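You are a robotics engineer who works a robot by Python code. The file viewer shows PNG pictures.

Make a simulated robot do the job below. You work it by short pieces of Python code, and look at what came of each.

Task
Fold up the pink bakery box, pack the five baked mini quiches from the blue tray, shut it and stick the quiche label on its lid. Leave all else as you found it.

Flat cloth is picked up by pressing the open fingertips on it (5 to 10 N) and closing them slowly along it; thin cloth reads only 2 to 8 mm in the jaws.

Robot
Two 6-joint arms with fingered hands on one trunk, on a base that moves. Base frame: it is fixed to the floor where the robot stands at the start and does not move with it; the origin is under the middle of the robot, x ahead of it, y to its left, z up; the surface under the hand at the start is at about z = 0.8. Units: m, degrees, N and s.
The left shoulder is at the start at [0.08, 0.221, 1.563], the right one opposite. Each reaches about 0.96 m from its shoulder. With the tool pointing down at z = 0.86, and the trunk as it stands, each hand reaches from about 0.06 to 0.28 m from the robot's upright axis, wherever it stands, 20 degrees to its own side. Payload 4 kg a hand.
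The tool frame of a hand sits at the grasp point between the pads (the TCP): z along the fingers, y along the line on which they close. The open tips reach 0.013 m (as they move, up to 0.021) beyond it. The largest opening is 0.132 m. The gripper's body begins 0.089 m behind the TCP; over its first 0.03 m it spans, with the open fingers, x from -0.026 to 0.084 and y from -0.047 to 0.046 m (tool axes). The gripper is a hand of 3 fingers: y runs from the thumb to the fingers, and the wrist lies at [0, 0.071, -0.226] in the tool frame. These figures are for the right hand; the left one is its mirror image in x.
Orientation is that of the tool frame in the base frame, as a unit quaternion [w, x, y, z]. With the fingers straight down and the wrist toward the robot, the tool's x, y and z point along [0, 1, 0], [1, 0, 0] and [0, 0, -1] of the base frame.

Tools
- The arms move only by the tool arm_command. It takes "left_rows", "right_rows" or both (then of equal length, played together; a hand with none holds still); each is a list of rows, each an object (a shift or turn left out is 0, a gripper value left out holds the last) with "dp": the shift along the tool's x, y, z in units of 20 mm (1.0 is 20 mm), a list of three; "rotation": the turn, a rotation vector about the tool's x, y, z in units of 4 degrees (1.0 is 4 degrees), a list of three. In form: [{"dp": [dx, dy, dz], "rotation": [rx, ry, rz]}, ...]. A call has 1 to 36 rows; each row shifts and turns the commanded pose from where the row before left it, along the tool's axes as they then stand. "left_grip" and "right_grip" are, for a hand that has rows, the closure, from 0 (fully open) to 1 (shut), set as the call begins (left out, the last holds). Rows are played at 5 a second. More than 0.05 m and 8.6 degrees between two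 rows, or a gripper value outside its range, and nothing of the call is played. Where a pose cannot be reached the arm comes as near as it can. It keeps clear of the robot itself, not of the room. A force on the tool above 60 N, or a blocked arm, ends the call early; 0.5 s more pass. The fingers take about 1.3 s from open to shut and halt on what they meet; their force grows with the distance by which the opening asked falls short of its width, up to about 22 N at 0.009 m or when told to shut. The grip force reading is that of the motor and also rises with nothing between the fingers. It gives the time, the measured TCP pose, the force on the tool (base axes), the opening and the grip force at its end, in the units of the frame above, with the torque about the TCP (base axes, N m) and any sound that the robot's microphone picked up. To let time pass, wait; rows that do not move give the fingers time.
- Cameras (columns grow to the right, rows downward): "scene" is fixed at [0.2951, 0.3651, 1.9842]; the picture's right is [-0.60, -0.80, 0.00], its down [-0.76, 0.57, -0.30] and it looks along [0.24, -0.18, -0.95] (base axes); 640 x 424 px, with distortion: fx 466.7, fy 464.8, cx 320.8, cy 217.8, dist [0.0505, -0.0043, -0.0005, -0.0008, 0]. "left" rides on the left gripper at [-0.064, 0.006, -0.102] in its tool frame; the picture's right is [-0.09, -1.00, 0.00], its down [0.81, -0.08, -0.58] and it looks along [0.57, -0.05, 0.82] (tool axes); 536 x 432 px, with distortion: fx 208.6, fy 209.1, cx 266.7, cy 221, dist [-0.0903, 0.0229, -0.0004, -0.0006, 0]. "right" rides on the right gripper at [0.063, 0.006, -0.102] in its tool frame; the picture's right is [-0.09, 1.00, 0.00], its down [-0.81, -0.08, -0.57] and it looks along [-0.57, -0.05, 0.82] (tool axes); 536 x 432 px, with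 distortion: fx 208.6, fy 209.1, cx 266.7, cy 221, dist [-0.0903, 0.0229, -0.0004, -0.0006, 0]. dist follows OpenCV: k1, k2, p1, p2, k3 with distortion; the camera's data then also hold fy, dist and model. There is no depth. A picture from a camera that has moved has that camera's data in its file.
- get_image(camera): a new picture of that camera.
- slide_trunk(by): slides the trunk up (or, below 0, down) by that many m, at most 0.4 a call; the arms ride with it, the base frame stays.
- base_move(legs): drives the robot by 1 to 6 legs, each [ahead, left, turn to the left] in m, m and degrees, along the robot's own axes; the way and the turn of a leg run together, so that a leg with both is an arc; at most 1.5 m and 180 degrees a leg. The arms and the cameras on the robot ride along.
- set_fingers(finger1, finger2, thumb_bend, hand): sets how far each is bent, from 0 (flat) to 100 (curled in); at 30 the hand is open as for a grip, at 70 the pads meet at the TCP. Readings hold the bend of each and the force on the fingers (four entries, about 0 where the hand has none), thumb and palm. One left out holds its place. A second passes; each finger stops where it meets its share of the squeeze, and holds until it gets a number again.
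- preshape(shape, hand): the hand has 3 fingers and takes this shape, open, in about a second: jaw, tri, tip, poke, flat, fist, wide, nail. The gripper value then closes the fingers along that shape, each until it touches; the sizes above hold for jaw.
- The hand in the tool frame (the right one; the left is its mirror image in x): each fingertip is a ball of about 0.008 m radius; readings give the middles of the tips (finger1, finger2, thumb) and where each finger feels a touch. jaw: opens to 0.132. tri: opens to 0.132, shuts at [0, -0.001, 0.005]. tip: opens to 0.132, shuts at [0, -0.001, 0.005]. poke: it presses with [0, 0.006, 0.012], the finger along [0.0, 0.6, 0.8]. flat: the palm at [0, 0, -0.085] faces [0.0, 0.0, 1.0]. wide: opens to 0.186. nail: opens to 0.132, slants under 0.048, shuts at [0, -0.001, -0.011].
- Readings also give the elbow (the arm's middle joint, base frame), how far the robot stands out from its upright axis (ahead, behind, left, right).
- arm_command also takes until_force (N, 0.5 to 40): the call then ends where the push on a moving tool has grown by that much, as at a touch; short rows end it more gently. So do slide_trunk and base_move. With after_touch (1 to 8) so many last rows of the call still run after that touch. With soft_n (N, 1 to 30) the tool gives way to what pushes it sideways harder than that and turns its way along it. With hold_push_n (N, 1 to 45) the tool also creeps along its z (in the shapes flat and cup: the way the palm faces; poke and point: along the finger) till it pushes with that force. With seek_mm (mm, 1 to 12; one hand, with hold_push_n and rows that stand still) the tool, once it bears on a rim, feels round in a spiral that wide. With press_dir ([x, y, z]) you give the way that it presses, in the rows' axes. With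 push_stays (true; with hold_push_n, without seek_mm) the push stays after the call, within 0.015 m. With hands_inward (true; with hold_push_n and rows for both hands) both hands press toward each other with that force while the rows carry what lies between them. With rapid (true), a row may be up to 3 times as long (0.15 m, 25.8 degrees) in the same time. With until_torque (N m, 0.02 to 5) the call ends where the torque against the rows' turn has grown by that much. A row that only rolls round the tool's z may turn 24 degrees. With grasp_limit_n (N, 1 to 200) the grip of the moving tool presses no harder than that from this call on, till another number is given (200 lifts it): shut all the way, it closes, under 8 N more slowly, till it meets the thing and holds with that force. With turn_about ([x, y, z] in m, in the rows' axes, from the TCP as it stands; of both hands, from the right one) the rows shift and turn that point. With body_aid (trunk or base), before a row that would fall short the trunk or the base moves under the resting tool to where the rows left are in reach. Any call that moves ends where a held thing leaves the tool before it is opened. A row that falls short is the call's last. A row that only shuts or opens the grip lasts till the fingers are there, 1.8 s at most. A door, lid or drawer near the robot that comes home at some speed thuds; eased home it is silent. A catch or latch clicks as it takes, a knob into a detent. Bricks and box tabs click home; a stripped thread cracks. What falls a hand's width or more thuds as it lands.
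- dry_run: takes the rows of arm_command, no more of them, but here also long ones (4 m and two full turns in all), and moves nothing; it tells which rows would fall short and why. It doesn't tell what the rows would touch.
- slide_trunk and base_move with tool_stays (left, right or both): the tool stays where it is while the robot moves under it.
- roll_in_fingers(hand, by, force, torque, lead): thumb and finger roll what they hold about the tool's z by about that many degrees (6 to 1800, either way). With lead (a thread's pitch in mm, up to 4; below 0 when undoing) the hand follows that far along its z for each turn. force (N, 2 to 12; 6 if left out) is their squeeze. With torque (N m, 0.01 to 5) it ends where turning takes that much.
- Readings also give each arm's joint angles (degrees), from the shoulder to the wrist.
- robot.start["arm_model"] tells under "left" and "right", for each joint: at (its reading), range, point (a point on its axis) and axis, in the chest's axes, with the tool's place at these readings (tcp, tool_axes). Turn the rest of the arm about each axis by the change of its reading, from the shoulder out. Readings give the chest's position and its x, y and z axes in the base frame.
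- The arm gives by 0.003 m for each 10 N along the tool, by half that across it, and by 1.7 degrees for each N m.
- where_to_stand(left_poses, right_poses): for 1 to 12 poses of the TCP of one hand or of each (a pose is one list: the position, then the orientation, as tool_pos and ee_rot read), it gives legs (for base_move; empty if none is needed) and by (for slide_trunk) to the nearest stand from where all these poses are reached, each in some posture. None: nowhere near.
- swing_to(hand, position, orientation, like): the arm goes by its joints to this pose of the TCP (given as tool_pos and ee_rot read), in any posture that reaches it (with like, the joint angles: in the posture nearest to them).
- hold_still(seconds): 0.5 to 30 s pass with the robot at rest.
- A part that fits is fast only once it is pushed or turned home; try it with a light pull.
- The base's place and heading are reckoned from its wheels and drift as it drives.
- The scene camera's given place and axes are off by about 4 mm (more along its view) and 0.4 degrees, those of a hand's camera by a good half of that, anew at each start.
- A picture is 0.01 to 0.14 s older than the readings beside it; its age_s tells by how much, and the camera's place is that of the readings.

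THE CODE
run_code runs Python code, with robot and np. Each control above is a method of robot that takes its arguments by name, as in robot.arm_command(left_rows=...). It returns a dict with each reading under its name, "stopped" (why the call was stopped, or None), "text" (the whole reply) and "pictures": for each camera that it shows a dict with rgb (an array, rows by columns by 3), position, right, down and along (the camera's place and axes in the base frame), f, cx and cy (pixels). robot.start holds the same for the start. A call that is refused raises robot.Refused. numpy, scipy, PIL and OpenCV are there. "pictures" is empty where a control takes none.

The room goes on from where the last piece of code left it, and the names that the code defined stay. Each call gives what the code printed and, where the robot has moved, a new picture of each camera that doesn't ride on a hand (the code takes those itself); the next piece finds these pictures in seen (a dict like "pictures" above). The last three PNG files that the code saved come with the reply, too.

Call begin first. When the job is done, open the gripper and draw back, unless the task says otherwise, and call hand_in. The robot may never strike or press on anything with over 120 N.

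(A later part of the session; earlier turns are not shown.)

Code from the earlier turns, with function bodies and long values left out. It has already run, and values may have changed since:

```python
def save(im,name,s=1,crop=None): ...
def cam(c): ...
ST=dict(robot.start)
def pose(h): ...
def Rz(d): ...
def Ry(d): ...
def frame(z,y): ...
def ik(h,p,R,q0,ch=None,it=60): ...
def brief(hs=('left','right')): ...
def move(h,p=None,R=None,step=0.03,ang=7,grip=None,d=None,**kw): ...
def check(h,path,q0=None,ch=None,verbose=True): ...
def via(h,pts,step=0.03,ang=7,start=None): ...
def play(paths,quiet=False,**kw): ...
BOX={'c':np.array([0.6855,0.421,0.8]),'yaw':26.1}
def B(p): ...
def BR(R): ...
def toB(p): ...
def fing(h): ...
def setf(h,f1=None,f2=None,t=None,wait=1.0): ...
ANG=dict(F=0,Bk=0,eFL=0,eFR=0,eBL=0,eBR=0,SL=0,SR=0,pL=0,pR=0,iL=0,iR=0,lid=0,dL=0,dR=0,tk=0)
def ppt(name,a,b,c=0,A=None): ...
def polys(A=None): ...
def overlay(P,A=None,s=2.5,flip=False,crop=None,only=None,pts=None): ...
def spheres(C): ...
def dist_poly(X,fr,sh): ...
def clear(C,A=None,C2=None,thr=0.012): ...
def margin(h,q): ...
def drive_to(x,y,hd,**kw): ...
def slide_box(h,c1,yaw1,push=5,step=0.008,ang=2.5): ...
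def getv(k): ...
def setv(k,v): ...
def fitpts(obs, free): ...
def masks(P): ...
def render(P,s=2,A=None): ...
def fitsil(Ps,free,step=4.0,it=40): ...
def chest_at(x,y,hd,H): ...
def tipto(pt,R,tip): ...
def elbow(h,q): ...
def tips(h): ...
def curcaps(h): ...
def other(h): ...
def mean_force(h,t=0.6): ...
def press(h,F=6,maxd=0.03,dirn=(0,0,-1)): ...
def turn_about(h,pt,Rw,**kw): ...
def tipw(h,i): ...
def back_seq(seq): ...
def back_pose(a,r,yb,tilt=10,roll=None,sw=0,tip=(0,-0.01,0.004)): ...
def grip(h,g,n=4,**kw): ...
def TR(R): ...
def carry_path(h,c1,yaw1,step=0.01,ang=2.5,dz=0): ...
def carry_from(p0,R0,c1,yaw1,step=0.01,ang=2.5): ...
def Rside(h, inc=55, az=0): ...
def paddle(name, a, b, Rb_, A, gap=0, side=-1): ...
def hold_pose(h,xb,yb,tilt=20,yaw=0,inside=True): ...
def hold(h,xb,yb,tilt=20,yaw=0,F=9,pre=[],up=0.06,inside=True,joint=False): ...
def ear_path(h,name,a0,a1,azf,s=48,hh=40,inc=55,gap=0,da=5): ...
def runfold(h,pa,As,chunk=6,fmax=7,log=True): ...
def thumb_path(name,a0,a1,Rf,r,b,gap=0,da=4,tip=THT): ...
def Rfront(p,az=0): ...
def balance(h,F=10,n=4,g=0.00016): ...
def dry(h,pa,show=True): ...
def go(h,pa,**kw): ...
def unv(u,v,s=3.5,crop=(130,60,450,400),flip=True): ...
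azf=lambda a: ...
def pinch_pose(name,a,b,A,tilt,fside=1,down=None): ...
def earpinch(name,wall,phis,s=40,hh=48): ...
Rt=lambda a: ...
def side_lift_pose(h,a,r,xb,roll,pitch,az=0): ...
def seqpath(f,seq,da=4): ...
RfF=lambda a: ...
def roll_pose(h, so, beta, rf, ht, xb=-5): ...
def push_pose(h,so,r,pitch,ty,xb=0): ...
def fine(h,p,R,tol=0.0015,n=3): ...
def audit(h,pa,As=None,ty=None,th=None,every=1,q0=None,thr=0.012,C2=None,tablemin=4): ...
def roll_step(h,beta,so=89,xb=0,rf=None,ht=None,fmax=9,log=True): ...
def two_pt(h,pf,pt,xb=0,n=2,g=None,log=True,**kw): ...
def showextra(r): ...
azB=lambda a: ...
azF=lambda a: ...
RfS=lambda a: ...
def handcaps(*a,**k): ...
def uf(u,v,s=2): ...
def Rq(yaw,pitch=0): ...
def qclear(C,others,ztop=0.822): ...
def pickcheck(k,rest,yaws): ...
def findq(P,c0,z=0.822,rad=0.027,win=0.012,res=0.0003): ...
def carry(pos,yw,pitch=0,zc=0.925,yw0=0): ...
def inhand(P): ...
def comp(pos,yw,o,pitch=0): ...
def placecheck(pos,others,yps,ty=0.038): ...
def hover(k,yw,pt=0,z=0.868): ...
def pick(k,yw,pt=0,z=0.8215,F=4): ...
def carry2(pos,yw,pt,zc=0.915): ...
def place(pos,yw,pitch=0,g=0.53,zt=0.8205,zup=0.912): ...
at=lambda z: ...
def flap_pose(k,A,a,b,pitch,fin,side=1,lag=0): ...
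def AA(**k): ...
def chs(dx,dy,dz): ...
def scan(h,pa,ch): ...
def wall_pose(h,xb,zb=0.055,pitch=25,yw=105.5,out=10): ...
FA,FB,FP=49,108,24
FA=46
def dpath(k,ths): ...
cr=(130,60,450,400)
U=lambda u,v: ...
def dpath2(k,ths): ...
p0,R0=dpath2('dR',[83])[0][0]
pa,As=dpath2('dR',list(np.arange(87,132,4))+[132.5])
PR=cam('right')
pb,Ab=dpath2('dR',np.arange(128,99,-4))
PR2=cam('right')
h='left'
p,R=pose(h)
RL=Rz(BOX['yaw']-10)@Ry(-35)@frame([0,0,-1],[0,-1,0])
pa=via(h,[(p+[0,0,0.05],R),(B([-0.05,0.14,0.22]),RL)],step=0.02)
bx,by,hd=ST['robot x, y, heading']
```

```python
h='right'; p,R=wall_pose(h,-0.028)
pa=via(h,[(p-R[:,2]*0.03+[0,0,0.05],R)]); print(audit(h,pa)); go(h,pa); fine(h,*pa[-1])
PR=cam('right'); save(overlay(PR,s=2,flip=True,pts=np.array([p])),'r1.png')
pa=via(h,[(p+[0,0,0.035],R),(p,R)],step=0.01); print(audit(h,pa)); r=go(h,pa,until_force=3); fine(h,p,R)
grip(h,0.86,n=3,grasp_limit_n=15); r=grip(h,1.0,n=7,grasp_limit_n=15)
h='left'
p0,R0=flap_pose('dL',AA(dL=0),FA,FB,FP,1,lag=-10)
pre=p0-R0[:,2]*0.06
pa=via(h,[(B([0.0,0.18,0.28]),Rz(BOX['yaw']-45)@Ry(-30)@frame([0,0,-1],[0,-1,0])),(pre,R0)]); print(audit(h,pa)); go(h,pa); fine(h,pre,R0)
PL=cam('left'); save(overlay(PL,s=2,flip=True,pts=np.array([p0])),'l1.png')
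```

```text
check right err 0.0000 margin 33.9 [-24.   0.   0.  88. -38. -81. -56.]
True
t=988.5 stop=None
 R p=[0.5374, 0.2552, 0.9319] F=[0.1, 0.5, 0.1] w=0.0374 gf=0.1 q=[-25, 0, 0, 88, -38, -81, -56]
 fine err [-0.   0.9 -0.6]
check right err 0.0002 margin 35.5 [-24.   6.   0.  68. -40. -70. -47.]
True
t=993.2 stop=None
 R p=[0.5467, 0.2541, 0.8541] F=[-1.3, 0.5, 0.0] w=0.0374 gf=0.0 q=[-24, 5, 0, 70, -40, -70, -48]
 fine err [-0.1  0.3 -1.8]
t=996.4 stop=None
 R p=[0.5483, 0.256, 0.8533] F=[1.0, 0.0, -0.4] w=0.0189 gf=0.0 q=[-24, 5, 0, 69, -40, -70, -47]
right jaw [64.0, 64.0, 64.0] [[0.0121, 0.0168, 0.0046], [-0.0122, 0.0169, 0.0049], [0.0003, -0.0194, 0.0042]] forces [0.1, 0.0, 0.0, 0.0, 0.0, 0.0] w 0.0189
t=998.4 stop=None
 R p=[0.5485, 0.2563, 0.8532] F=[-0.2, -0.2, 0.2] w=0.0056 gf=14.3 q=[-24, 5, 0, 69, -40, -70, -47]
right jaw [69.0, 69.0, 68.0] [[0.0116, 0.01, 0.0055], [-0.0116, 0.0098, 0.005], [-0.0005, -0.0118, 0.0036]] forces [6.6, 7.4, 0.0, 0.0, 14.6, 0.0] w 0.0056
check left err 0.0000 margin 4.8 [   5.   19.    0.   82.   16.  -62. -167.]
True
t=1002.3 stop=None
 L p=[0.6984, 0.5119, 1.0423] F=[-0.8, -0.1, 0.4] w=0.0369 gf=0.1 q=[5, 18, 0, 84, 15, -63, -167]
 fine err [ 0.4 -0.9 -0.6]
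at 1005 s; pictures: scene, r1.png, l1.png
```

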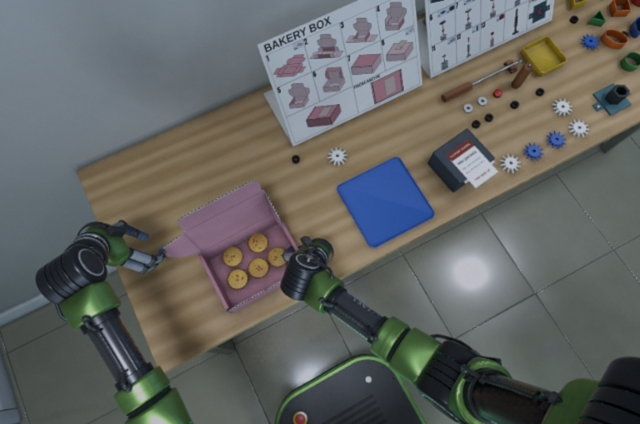

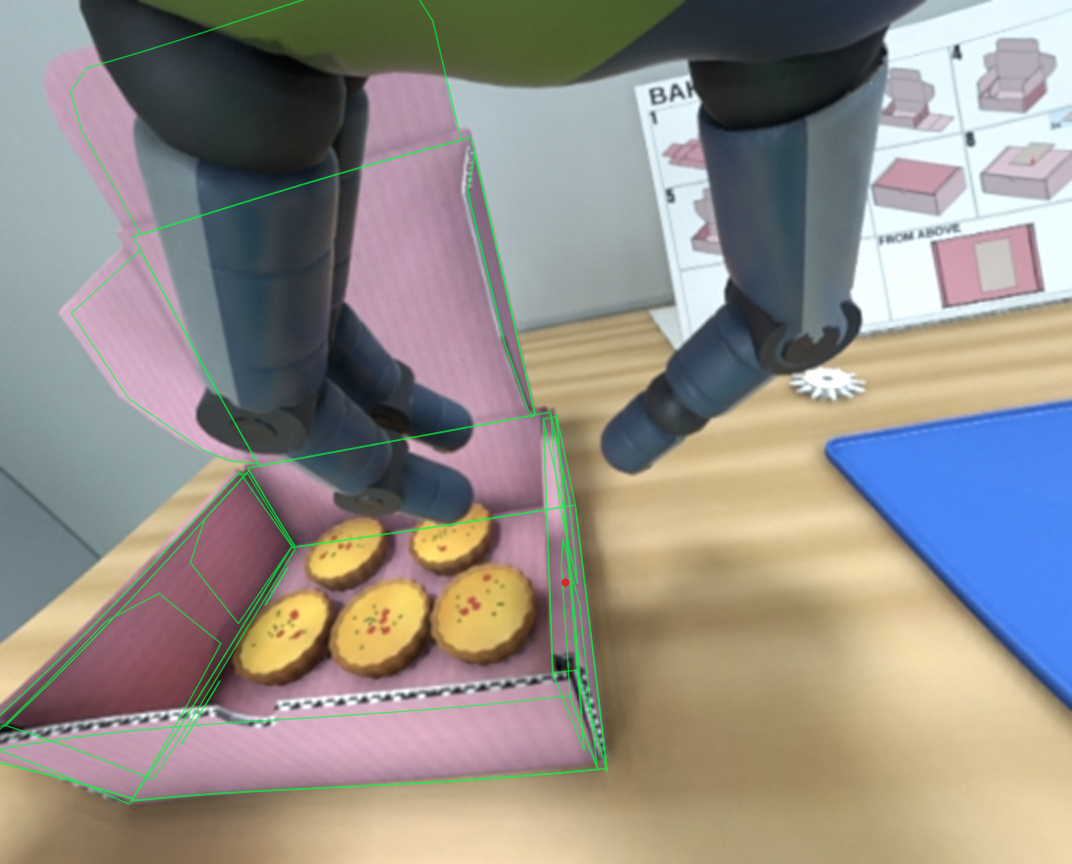

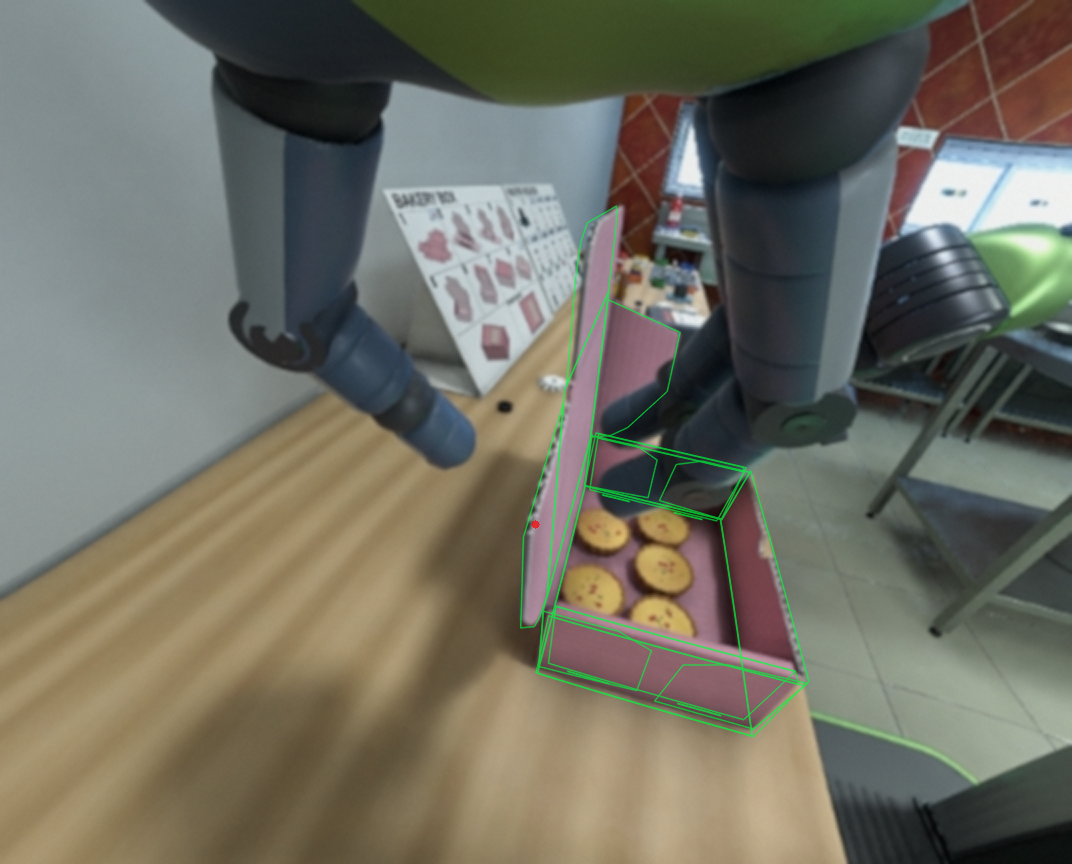

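```python
ANG['lid']=1.0
h='left'; p0,R0=flap_pose('dL',AA(dL=0),FA,FB,FP,1,lag=-10)
r=play({h:via(h,[(p0,R0)],step=0.012)},until_force=3); fine(h,p0,R0)
grip(h,0.9,n=3); grip(h,1.0,n=4,grasp_limit_n=200)
press('right',F=10,maxd=0.008)
pa1,As1=dpath('dL',np.arange(4,84,4)); pa2,As2=dpath2('dL',list(np.arange(84,132,4))+[131.5])
pa=pa1+pa2; As=As1+As2
print(audit(h,pa,As,every=6)); print(dry(h,pa))
r=play({h:pa[:20]}); brief(); fing(h)
if np.linalg.norm(ST['left_wrist_force'])>7 or r['stopped']: raise RuntimeError('force')
r=play({h:pa[20:]+[pa[-1]]}); brief(); fing(h); print(toB(pose(h)[0]),toB(pa[-1][0]))
PL=cam('left'); save(overlay(PL,As[-1],s=2,flip=True),'l1.png')
pb,Ab=dpath2('dL',np.arange(128,99,-4)); r=play({h:pb})
grip(h,0.85,n=3); grip(h,0.72,n=3)
p,R=pose(h); r=play({h:via(h,[(p-R[:,2]*0.06,R)],step=0.015)})
PL2=cam('left'); cr2=(86,60,406,400); save(overlay(PL2,AA(dL=88),s=3,flip=True,crop=cr2),'l2.png')
```

```text
t=1007.7 stop=None
 L p=[0.6969, 0.4908, 0.9852] F=[0.0, -0.5, 0.4] w=0.0369 gf=0.1 q=[3, 17, 0, 76, 16, -52, -167]
 fine err [-1.2 -0.8  1.1]
t=1011.1 stop=None
 L p=[0.6944, 0.4877, 0.9869] F=[0.6, 0.6, -0.2] w=0.0122 gf=0.1 q=[2, 17, 0, 76, 16, -53, -167]
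left jaw [66.0, 66.0, 66.0] [[-0.0123, 0.0146, 0.0045], [0.0116, 0.0149, 0.0067], [-0.0004, -0.0143, 0.0038]] forces [0.0, 0.1, 0.1, 0.0, 0.1, 0.0] w 0.0122
t=1012.6 stop=None
 L p=[0.6941, 0.4876, 0.9864] F=[-0.8, -0.5, 0.8] w=0.0000 gf=22.4 q=[2, 17, 0, 76, 16, -53, -167]
left jaw [71.0, 70.0, 71.0] [[-0.0122, 0.0056, 0.0039], [0.0126, 0.0083, 0.0056], [-0.0001, -0.007, 0.003]] forces [9.6, 11.0, 0.0, 0.0, 20.2, 0.1] w 0.0
  !! stopped in row 3 (right hand): the force on the tool changed by as much as was asked; the commanded pose now lies on the row's line, as far along as the tool got
t=1018.9 stop=None
 R p=[0.5488, 0.2552, 0.853] F=[0.3, 0.3, 11.7] w=0.0052 gf=15.2 q=[-24, 5, 0, 69, -40, -70, -47]
 B: [-0.0277 -0.1058  0.053 ] [7.7, 9.9, 0.1, 0.0, 17.2, 0.1]
check left err 0.0000 margin 3.7 [ -26.   32.    0.   52.  -38. -111.  -27.]
   0 {'dL': ('f1tip', -4)}
   6 {'dL': ('f2tip', -2)}
   24 {'dL': ('f1tip', -2)}
   30 {'dL': ('f2tip', -3)}
   32 {'lid': ('f1a', 9), 'tk': ('f1a', 8), 'dL': ('f2tip', -4)}
True
True
t=1023.5 stop=None
 L p=[0.645, 0.4566, 0.9882] F=[0.4, 1.6, -0.6] w=0.0009 gf=21.4 q=[-19, 12, 0, 84, -43, -85, -72]
t=1023.5 stop=None
 L p=[0.645, 0.4566, 0.9882] F=[0.4, 1.6, -0.6] w=0.0009 gf=21.4 q=[-19, 12, 0, 84, -43, -85, -72]
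 R p=[0.5486, 0.2547, 0.8529] F=[1.6, -1.8, 8.9] w=0.0054 gf=15.5 q=[-24, 5, 0, 69, -40, -70, -46]
left jaw [71.0, 71.0, 71.0] [[-0.0122, 0.0056, 0.0039], [0.0123, 0.0065, 0.0045], [-0.0001, -0.007, 0.003]] forces [9.5, 11.3, 0.0, 0.0, 22.4, 0.1] w 0.0009
t=1026.6 stop=None
 L p=[0.6492, 0.4142, 0.99] F=[1.1, 3.8, 1.7] w=0.0000 gf=22.2 q=[-26, 31, 0, 55, -38, -112, -28]
t=1026.6 stop=None
 L p=[0.6492, 0.4142, 0.99] F=[1.1, 3.8, 1.7] w=0.0000 gf=22.2 q=[-26, 31, 0, 55, -38, -112, -28]
 R p=[0.5494, 0.2532, 0.8521] F=[1.4, -4.3, 9.4] w=0.0055 gf=14.8 q=[-24, 5, 0, 69, -40, -70, -47]
left jaw [71.0, 71.0, 71.0] [[-0.0121, 0.0079, 0.0044], [0.0119, 0.0055, 0.0043], [-0.0007, -0.0089, 0.0036]] forces [9.5, 10.0, 0.0, 0.1, 22.9, 0.0] w 0.0
[0.0513 0.0649 0.19  ] [0.052  0.0655 0.1877]
t=1028.6 stop=None
 L p=[0.6441, 0.4382, 0.9866] F=[0.8, 0.1, -0.9] w=0.0000 gf=21.9 q=[-24, 19, 0, 74, -44, -100, -53]
t=1030.6 stop=None
 L p=[0.6439, 0.4382, 0.987] F=[-0.3, 0.5, -0.2] w=0.0190 gf=0.1 q=[-24, 19, 0, 74, -44, -100, -53]
left jaw [64.0, 64.0, 65.0] [[-0.0121, 0.0182, 0.005], [0.0119, 0.0173, 0.005], [0.0003, -0.0189, 0.0043]] forces [0.0, 0.0, 0.0, 0.0, 0.5, 0.1] w 0.019
t=1031.8 stop=None
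 L p=[0.6438, 0.4385, 0.9865] F=[-0.8, 0.2, -0.4] w=0.0375 gf=0.0 q=[-24, 19, 0, 74, -44, -100, -53]
left jaw [59.0, 59.0, 58.0] [[-0.012, 0.0268, 0.0059], [0.012, 0.0257, 0.0047], [-0.0011, -0.0281, 0.0039]] forces [0.0, 0.0, 0.1, 0.0, 0.1, 0.0] w 0.0375
t=1033.1 stop=None
 L p=[0.6226, 0.4387, 1.0449] F=[-0.2, 1.2, -0.7] w=0.0375 gf=0.1 q=[-25, 16, 0, 87, -46, -108, -60]
at 1033 s; pictures: scene, l1.png, l2.png
```

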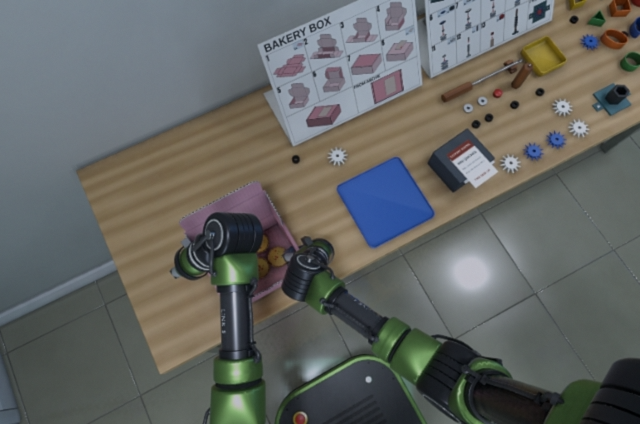

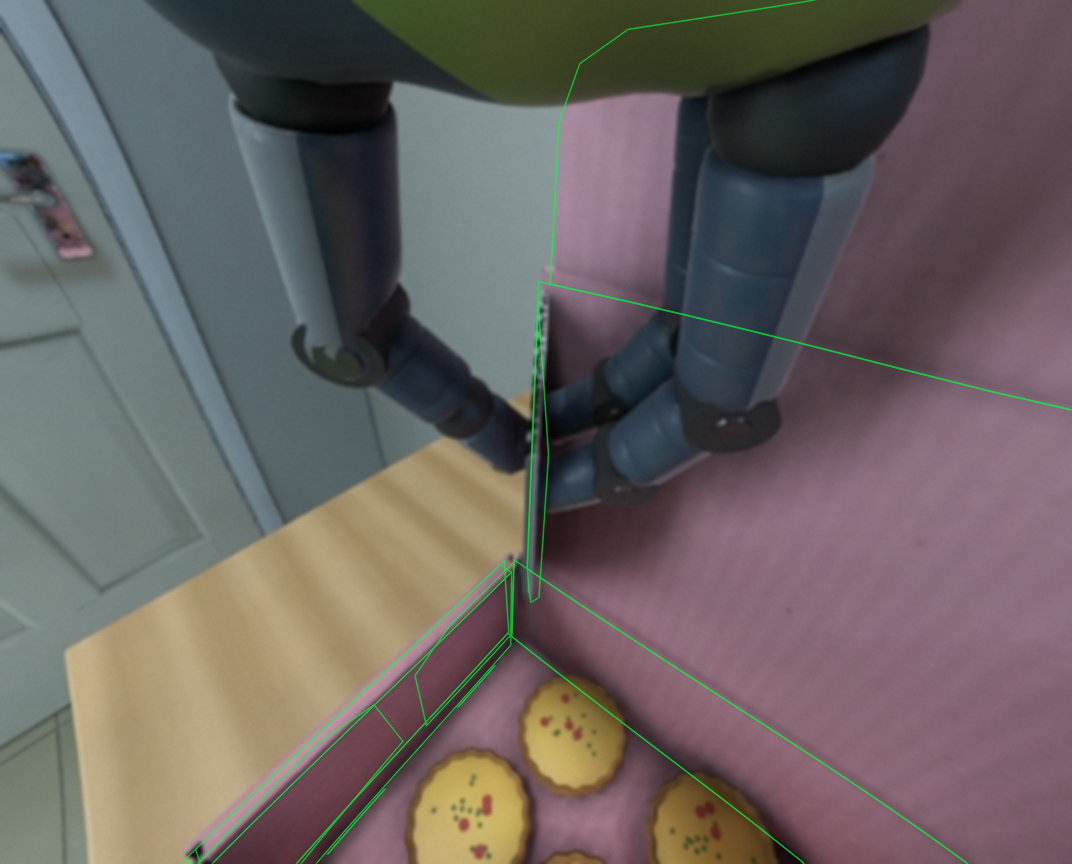

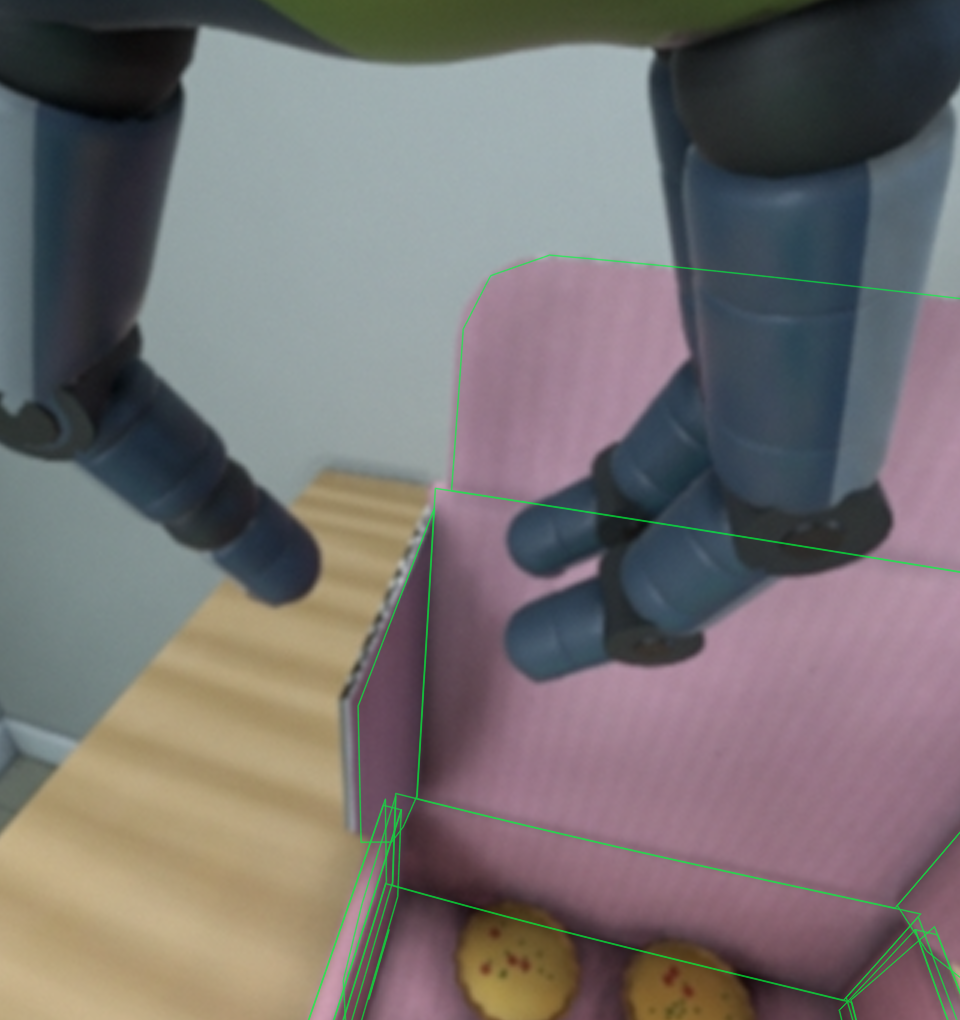

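```python
U2=lambda u,v: unv(u,v,3,cr2)
bak=dict(BOX); ANG['dL']=87
fitpts([(PL2,U2(346,697),'dL',65,122),(PL2,U2(351,831),'dL',65,65),(PL2,U2(430,507),'dL',0,143)],['dL','y'])
BOX.update(bak)
def Rf(pd,az=0): # hand pointing ahead, pitched pd below level, fingers on top
    a=np.radians(pd); return BR(Rz(az)@frame([np.cos(a),0,-np.sin(a)],[np.sin(a),0,np.cos(a)]))
for dz in (0,-0.07,-0.14):
  for dx in (0,-0.08):
    out=[]
    for (x,z,pd) in ((90,275,70),(90,275,60),(90,275,50),(0,262,45),(40,215,10),(40,215,0),(-50,150,45),(-70,90,45),(-70,90,60)):
        q,e=ik('right',B([x/1000,-0.02,z/1000]),Rf(pd,15),[-15,10,0,100,0,-60,0],chs(dx,0,0.14+dz))
        out.append('%s:%s'%((x,z,pd),'x' if e>1e-3 else np.round(q[[1,3,5]]).astype(int).tolist()))
    print(dz,dx,' '.join(out))
```

```text
{'dL': 85.1, 'y': np.float64(356.8)} res [ 0.7 -1.6  0.6 -2.3 -0.9 -0.3]
0 0 (90, 275, 70):x (90, 275, 60):[31, 72, -113] (90, 275, 50):[24, 81, -105] (0, 262, 45):[8, 100, -103] (40, 215, 10):[-2, 87, -46] (40, 215, 0):[-3, 81, -30] (-50, 150, 45):[0, 91, -86] (-70, 90, 45):[-1, 82, -76] (-70, 90, 60):[7, 76, -93]
0 -0.08 (90, 275, 70):x (90, 275, 60):[47, 44, -101] (90, 275, 50):[38, 59, -96] (0, 262, 45):[19, 85, -99] (40, 215, 10):[10, 73, -43] (40, 215, 0):[9, 67, -27] (-50, 150, 45):[12, 77, -83] (-70, 90, 45):[11, 67, -73] (-70, 90, 60):[20, 58, -88]
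-0.07 0 (90, 275, 70):x (90, 275, 60):x (90, 275, 50):x (0, 262, 45):[11, 108, -115] (40, 215, 10):[-3, 100, -58] (40, 215, 0):[-5, 95, -42] (-50, 150, 45):[0, 102, -98] (-70, 90, 45):[-3, 95, -88] (-70, 90, 60):[6, 89, -105]
-0.07 -0.08 (90, 275, 70):[59, 34, -112] (90, 275, 60):[47, 55, -112] (90, 275, 50):[39, 68, -107] (0, 262, 45):[22, 93, -110] (40, 215, 10):[8, 86, -55] (40, 215, 0):[6, 83, -40] (-50, 150, 45):[11, 89, -95] (-70, 90, 45):[8, 82, -86] (-70, 90, 60):[18, 74, -101]
-0.14 0 (90, 275, 70):x (90, 275, 60):x (90, 275, 50):x (0, 262, 45):x (40, 215, 10):[-2, 110, -69] (40, 215, 0):[-5, 107, -53] (-50, 150, 45):[2, 112, -109] (-70, 90, 45):[-2, 107, -100] (-70, 90, 60):x
-0.14 -0.08 (90, 275, 70):x (90, 275, 60):x (90, 275, 50):x (0, 262, 45):x (40, 215, 10):[9, 97, -67] (40, 215, 0):[6, 95, -51] (-50, 150, 45):[13, 98, -106] (-70, 90, 45):[8, 94, -98] (-70, 90, 60):[18, 85, -113]
at 1033 s; pictures: none, as the robot has not moved
```

```python
h='left'
def dpath2(k,ths): return [flap_pose(k,AA(**{k:t}),FA,FB,FP,1,lag=max(0,(t-112)*0.5)) for t in ths],[AA(**{k:t}) for t in ths]
p0,R0=dpath2('dL',[87])[0][0]
pa=via(h,[(p0-R0[:,2]*0.055,R0),(p0,R0)],step=0.012); print(audit(h,pa)); go(h,pa); fine(h,p0,R0)
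grip(h,0.9,n=3); grip(h,1.0,n=4)
pa,As=dpath2('dL',list(np.arange(91,134,4))+[135.5]); print(audit(h,pa,As,every=4)); go(h,pa+[pa[-1]]); brief(); fing(h); print(toB(pose(h)[0]),toB(pa[-1][0]))
pb,Ab=dpath2('dL',np.arange(132,99,-4)); r=play({h:pb})
grip(h,0.85,n=3); grip(h,0.72,n=3)
p,R=pose(h); r=play({h:via(h,[(p-R[:,2]*0.06,R)],step=0.015)})
PL2=cam('left'); save(overlay(PL2,AA(dL=88),s=3,flip=True,crop=cr2),'l2.png')
```

```text
check left err 0.0000 margin 12.2 [-21.  14.   0.  80. -44. -90. -65.]
True
t=1035.1 stop=None
 L p=[0.6409, 0.4495, 0.9864] F=[-0.2, -0.5, -0.3] w=0.0375 gf=0.1 q=[-22, 14, 0, 81, -44, -91, -65]
 fine err [ 1.  -0.2 -0.3]
t=1037.8 stop=None
 L p=[0.6438, 0.4498, 0.9881] F=[0.9, 0.1, 0.2] w=0.0142 gf=0.0 q=[-21, 14, 0, 81, -44, -91, -65]
left jaw [66.0, 66.0, 66.0] [[-0.0117, 0.0145, 0.0043], [0.0121, 0.0149, 0.005], [-0.0014, -0.0164, 0.0045]] forces [0.0, 0.0, 0.0, 0.1, 0.0, 0.0] w 0.0142
t=1039.2 stop=None
 L p=[0.6439, 0.4497, 0.9876] F=[0.5, 0.7, 0.9] w=0.0008 gf=22.3 q=[-21, 14, 0, 81, -44, -91, -65]
left jaw [71.0, 71.0, 72.0] [[-0.0113, 0.0072, 0.0053], [0.0113, 0.0069, 0.0054], [-0.0002, -0.0066, 0.003]] forces [10.4, 10.7, 0.0, 0.1, 21.0, 0.0] w 0.0008
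check left err 0.0000 margin 4.1 [ -26.   33.    0.   51.  -38. -111.  -27.]
   0 {'dL': ('thtip', -2)}
   8 {'dL': ('f2tip', -3)}
   11 {'lid': ('f1a', 7), 'tk': ('f1a', 6), 'dL': ('f2tip', -4)}
True
t=1042.0 stop=None
 L p=[0.6512, 0.4143, 0.9917] F=[-0.4, 4.3, 0.8] w=0.0008 gf=21.9 q=[-26, 31, 0, 54, -38, -112, -28]
t=1042.0 stop=None
 L p=[0.6512, 0.4143, 0.9917] F=[-0.4, 4.3, 0.8] w=0.0008 gf=21.9 q=[-26, 31, 0, 54, -38, -112, -28]
 R p=[0.5486, 0.2545, 0.8526] F=[0.6, -3.0, 9.8] w=0.0053 gf=15.5 q=[-24, 5, 0, 69, -41, -69, -47]
left jaw [71.0, 71.0, 72.0] [[-0.0118, 0.0069, 0.0043], [0.0121, 0.0055, 0.0049], [0.0002, -0.0079, 0.0024]] forces [11.1, 9.4, 0.0, 0.0, 23.3, 0.1] w 0.0008
[0.0532 0.0653 0.1917] [0.0542 0.0632 0.1875]
t=1044.3 stop=None
 L p=[0.6411, 0.4375, 0.9857] F=[-0.4, -0.5, 1.3] w=0.0008 gf=22.1 q=[-24, 18, 0, 74, -45, -100, -52]
t=1045.9 stop=None
 L p=[0.6415, 0.439, 0.9856] F=[0.1, 0.0, -0.2] w=0.0208 gf=0.1 q=[-24, 18, 0, 74, -45, -100, -52]
left jaw [64.0, 64.0, 64.0] [[-0.0117, 0.0173, 0.0045], [0.0125, 0.0176, 0.005], [0.0005, -0.0195, 0.0043]] forces [0.0, 0.0, 0.0, 0.0, 0.1, 0.0] w 0.0208
t=1047.1 stop=None
 L p=[0.6415, 0.4389, 0.9856] F=[-0.6, -0.5, 0.2] w=0.0378 gf=0.1 q=[-24, 18, 0, 74, -45, -100, -52]
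left jaw [59.0, 59.0, 58.0] [[-0.013, 0.0258, 0.0055], [0.0117, 0.0261, 0.0058], [0.0002, -0.0272, 0.0038]] forces [0.1, 0.1, 0.1, 0.0, 0.0, 0.1] w 0.0378
t=1048.5 stop=None
 L p=[0.6187, 0.4359, 1.0426] F=[-0.2, -0.3, -0.2] w=0.0378 gf=0.0 q=[-26, 16, 0, 87, -46, -108, -59]
at 1049 s; pictures: scene, l2.png
```

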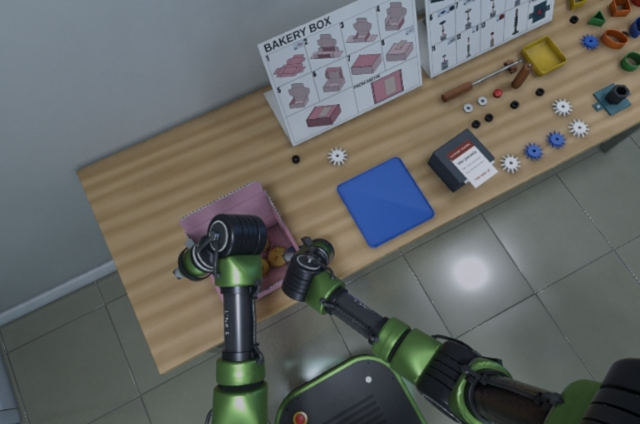

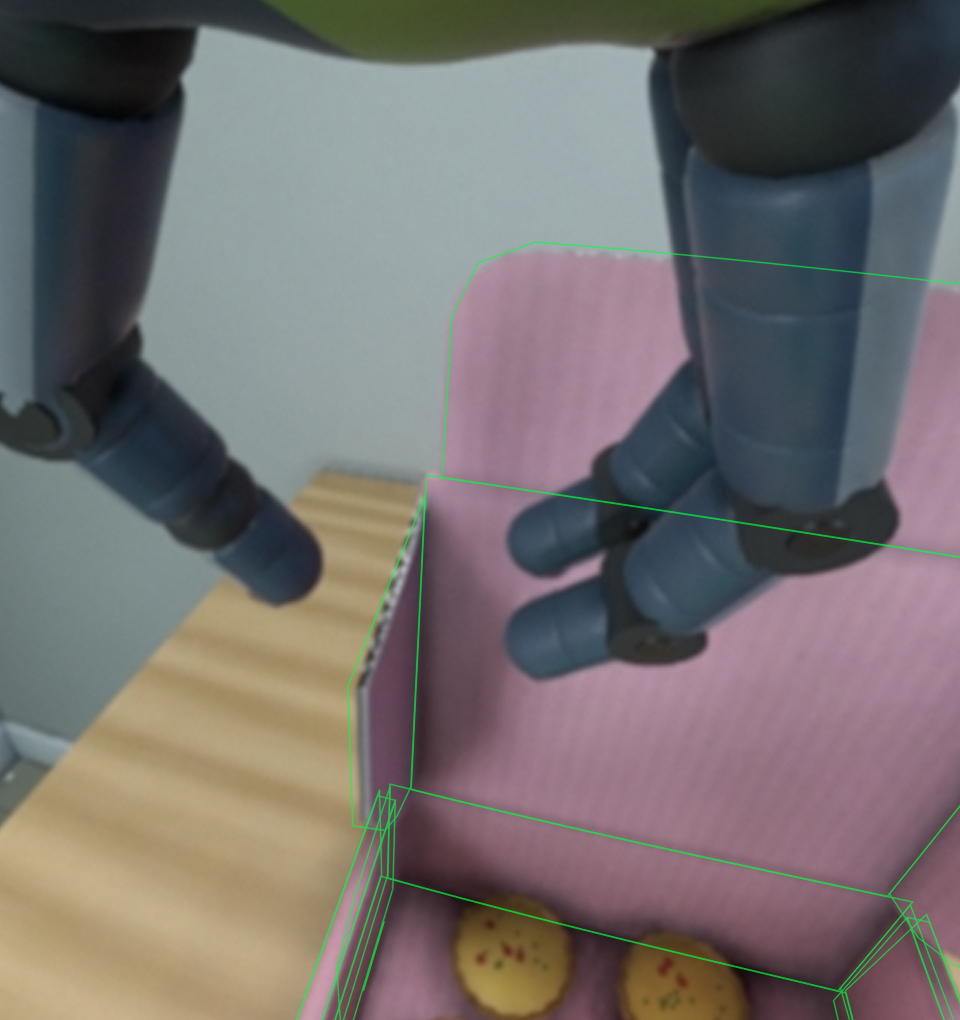

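```python
ANG['dL']=90; ANG['dR']=88.5
TA,TY=52,48
def tuck_pose(L,phi,gam,a=TA,y=TY):
    A=AA(lid=L+4,tk=phi); R=Rf(90-gam); return (B(ppt('tk',a,y,A=A))-R[:,2]*0.0045,R),A
h='left'
(p0,R0),A0=tuck_pose(-3,0,37)
pre=p0-R0[:,2]*0.055
p,R=pose(h)
pa=via(h,[(B([-0.03,0.09,0.28]),Rz(BOX['yaw'])@Ry(-40)@frame([0,0,-1],[0,-1,0])),(B([-0.02,0.06,0.30]),Rf(35)),(pre,R0)])
print(audit(h,pa)); print(dry(h,pa))
w,m,Q=check(h,pa)
key=[(-3,0,37),(5,12,37),(0,40,46),(-4,70,66),(-8,97,85)]
seq=[tuple(np.array(a)+(np.array(b)-np.array(a))*s) for a,b in zip(key[:-1],key[1:]) for s in np.linspace(0,1,8)[1:]]
tp=[tuck_pose(*k) for k in seq]
print(audit(h,[(p0,R0)]+[t[0] for t in tp],[A0]+[t[1] for t in tp],ty=0.009,th=0.009,q0=Q[-1],every=3))
```

```text
check left err 0.0298 margin 0.0 [ -18.   20.    0.   97.    1. -115.   20.]
False
DRY: left hand would fall short: row 20 (row 20: joint 5 at its end (1 is at the shoulder); short by 0.02 m and 5.0 degrees; no clear posture reaches the last pose from here; it does with the base -0.071 m ahead and 0.071 to the left; it does with the tool turned by [7.0, -12.0, 6.0] degrees about the base axes; with body_aid the robot looks for a place from which the rows are in reach)
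False
check left err 0.0298 margin 0.0 [ -18.   20.    0.   97.    1. -115.   20.]
check left err 0.0001 margin 2.4 [-27.  -4.   0.  87. -27. -46.  40.]
   0 {'tk': ('f1tip', -4)}
   3 {'tk': ('f1tip', -2)}
   6 {'tk': ('f1tip', -1)}
   9 {'tk': ('f2tip', 0)}
   12 {'tk': ('f1tip', 0)}
   15 {'tk': ('f2tip', 0)}
   18 {'tk': ('f1tip', 0), 'other': ('cam', 'wrist', 24)}
   21 {'tk': ('thtip', 0), 'other': ('cam', 'wrist', 11)}
   24 {'tk': ('thtip', 0), 'other': ('cam', 'wrist', 8)}
   27 {'tk': ('thtip', 0), 'other': ('cam', 'wrist', 11)}
   28 {'tk': ('thtip', 0), 'other': ('cam', 'wrist', 12)}
True
at 1049 s; pictures: scene
```

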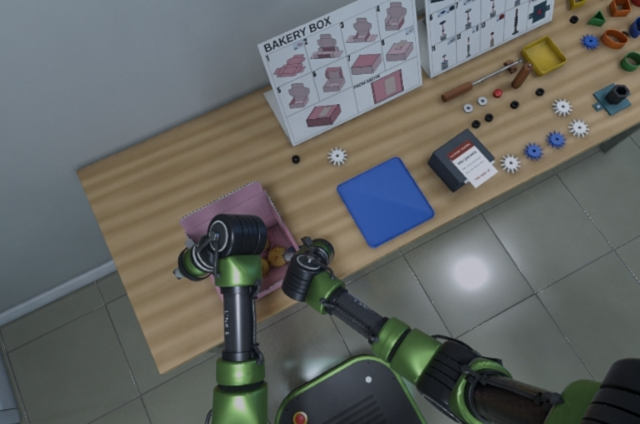

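```python
h='right'; move(h,d=[0,0,0.0015],quiet=True)
for g in (0.92,0.84,0.72): r=grip(h,g,n=3,grasp_limit_n=200)
p,R=pose(h)
RA=BR(Rside('right',50,0))
def spine_pose(xb,zb,yb=-0.107): return B([xb,yb,zb])-RA@np.array([0,0.009,0.005]),RA
pa=via(h,[(p+[0,0,0.045],R),(B([-0.04,-0.14,0.13]),R),spine_pose(-0.02,0.115,-0.125)],step=0.02); print(audit(h,pa)); go(h,pa)
setf(h,70,70,55)
print(toB(tipw(h,0)),toB(tipw(h,1)),toB(tipw(h,2)))
PL=cam('left'); save(overlay(PL,s=2,flip=True),'l1.png')
PR=cam('right'); save(overlay(PR,s=2,flip=True),'r1.png')
```

```text
t=1051.0 stop=None
 R p=[0.5485, 0.2553, 0.8533] F=[-0.1, 0.7, 0.2] w=0.0099 gf=0.2 q=[-24, 5, 0, 69, -40, -70, -47]
right jaw [68.0, 68.0, 67.0] [[0.012, 0.0124, 0.0052], [-0.0116, 0.0123, 0.0049], [-0.0006, -0.0147, 0.0041]] forces [0.1, 0.0, 0.0, 0.0, 0.4, 0.0] w 0.0099
t=1052.0 stop=None
 R p=[0.5487, 0.2553, 0.8533] F=[0.7, -0.7, 0.5] w=0.0215 gf=0.1 q=[-24, 5, 0, 69, -40, -70, -47]
right jaw [64.0, 64.0, 63.0] [[0.0115, 0.0181, 0.0054], [-0.0124, 0.0185, 0.0041], [0.0, -0.0199, 0.004]] forces [0.1, 0.0, 0.1, 0.0, 0.1, 0.1] w 0.0215
t=1053.2 stop=None
 R p=[0.5487, 0.2553, 0.8532] F=[0.8, -0.5, -0.3] w=0.0366 gf=0.1 q=[-24, 5, 0, 69, -40, -70, -47]
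right jaw [59.0, 59.0, 59.0] [[0.0117, 0.0261, 0.0049], [-0.0117, 0.026, 0.0044], [0.0006, -0.028, 0.004]] forces [0.0, 0.0, 0.1, 0.1, 0.0, 0.0] w 0.0366
check right err 0.0000 margin 36.0 [  3.  17.   0.  61.  10. -79. -96.]
True
t=1056.3 stop=None
 R p=[0.5516, 0.224, 0.9081] F=[0.6, -0.3, 0.5] w=0.0366 gf=0.0 q=[3, 16, 0, 62, 10, -79, -96]
right fingers [70.0, 70.0, 55.0] [[0.0117, 0.0074, 0.0043], [-0.0118, 0.0089, 0.0048], [-0.0004, -0.0318, 0.0041]] forces [0.0, 0.1, 0.0, 0.1, 0.1, 0.0] w 0.0284
[-0.0324 -0.1282  0.1107] [-0.0089 -0.1269  0.1115] [-0.0205 -0.1536  0.0808]
at 1058 s; pictures: scene, l1.png, r1.png
```

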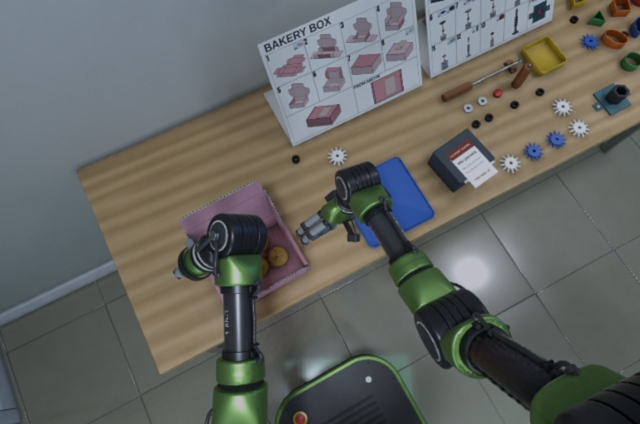

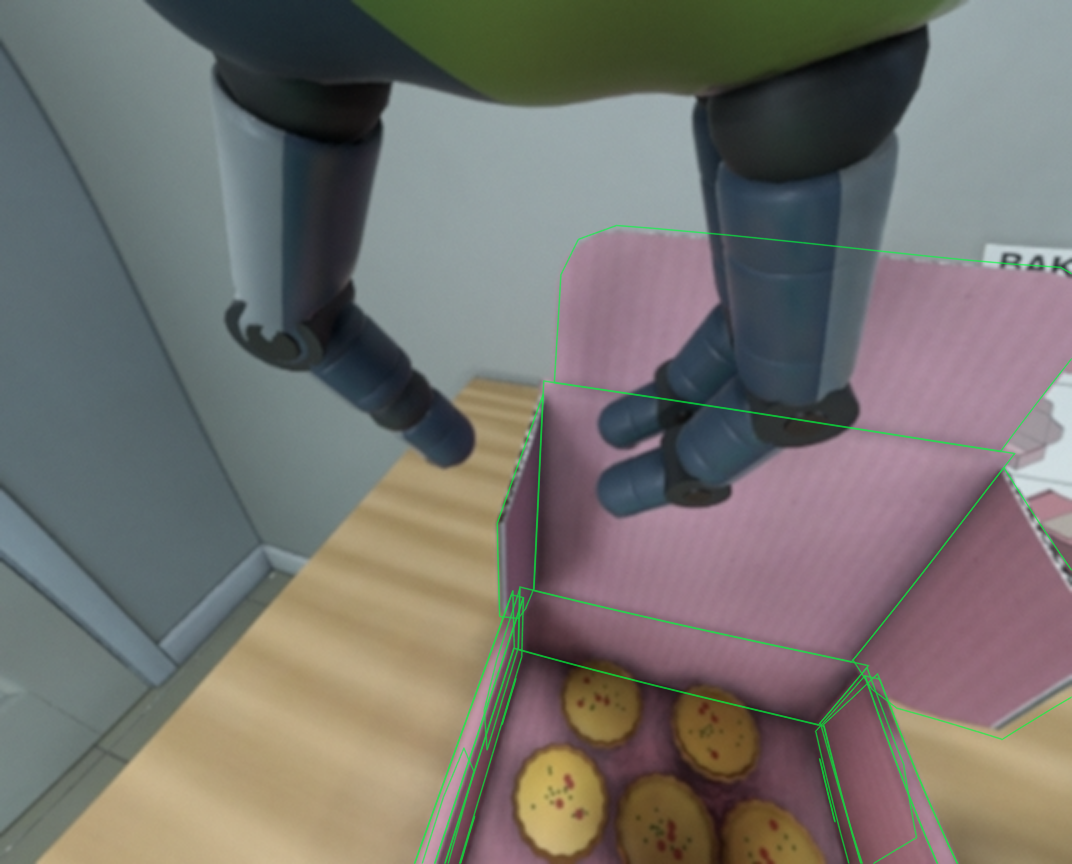

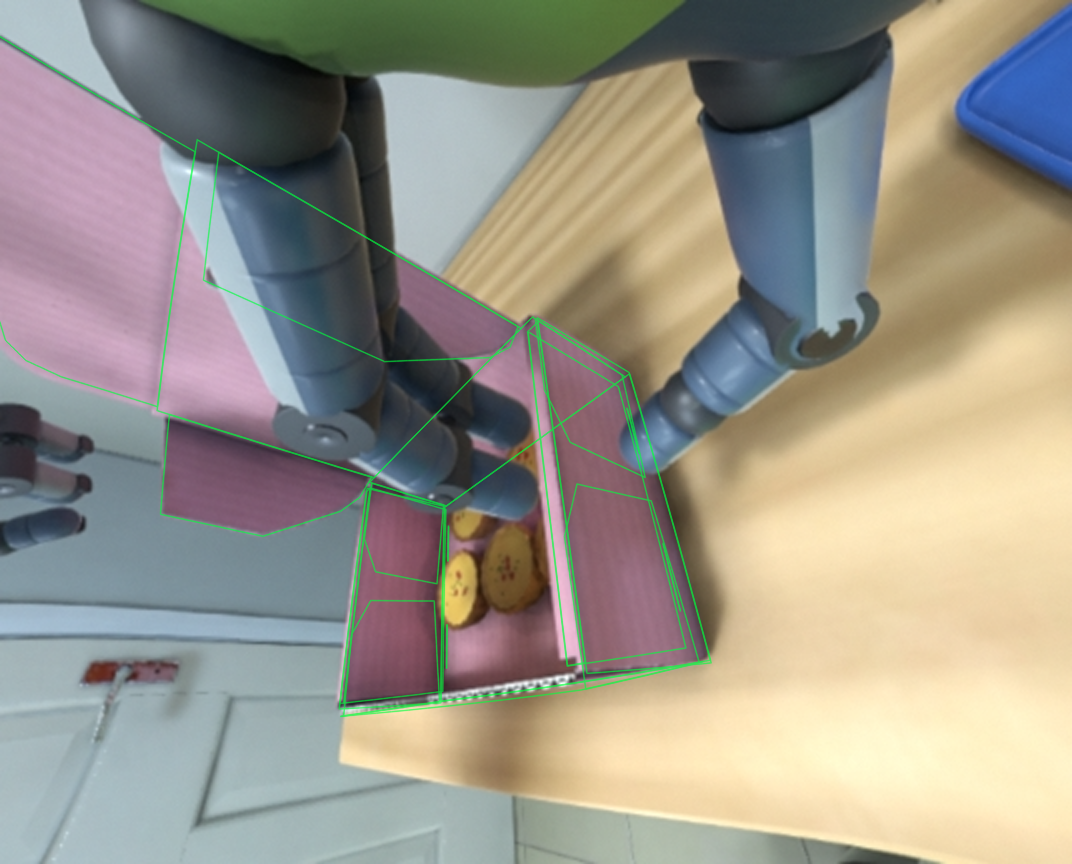

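```python
h='left'
(p0,R0),A0=tuck_pose(-3,0,42)
pre=p0-R0[:,2]*0.045
pa=via(h,[(B([-0.03,0.09,0.27]),Rz(BOX['yaw'])@Ry(-42)@frame([0,0,-1],[0,-1,0])),(B([-0.01,0.06,0.29]),Rf(35)),(pre,R0)])
print(audit(h,pa)); go(h,pa,left_grip=0.6); fine(h,pre,R0)
h='right'; p,R=spine_pose(-0.02,0.089,-0.106)
play({h:via(h,[(p+[0,0,0.012],R),(p,R)],step=0.01)}); fine(h,p,R,tol=0.001)
print(toB(tipw(h,0)),toB(tipw(h,1)))
press(h,F=12,maxd=0.012); print(toB(tipw(h,0)),toB(tipw(h,1)),ST.get('right_touch'))
PL=cam('left'); save(overlay(PL,s=2,flip=True,pts=np.array([p0])),'l1.png')
PR=cam('right'); save(overlay(PR,s=2,flip=True),'r1.png')
```

```text
check left err 0.0000 margin 2.1 [ -19.   17.    0.   98.   -1. -113.   20.]
True
t=1062.8 stop=None
 L p=[0.6581, 0.3979, 1.1111] F=[0.1, -0.4, 0.2] w=0.0528 gf=0.1 q=[-19, 17, 0, 98, -1, -114, 20]
 fine err [-0.3  0.8 -0.7]
t=1065.7 stop=None
 R p=[0.5552, 0.2466, 0.8834] F=[0.6, -1.1, 0.1] w=0.0284 gf=0.0 q=[0, 18, 0, 56, 10, -74, -94]
 fine err [-0.   1.4 -0.9]
[-0.0319 -0.1061  0.0872] [-0.0084 -0.1048  0.0881]
  !! stopped in row 5 (right hand): the force on the tool changed by as much as was asked; the commanded pose now lies on the row's line, as far along as the tool got
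t=1072.4 stop=None
 R p=[0.5594, 0.2454, 0.8808] F=[-0.9, 2.1, 12.2] w=0.0277 gf=6.2 q=[0, 19, 0, 53, 11, -72, -95]
 B: [-0.0159 -0.1141  0.0808] [7.3, 4.1, 0.1, 0.1, 0.1, 0.0]
[-0.0273 -0.1042  0.0833] [-0.0036 -0.1056  0.0831] [[0.0114, 0.004, 0.0104], [-0.0106, 0.0029, 0.0099], None]
at 1072 s; pictures: scene, l1.png, r1.png
```

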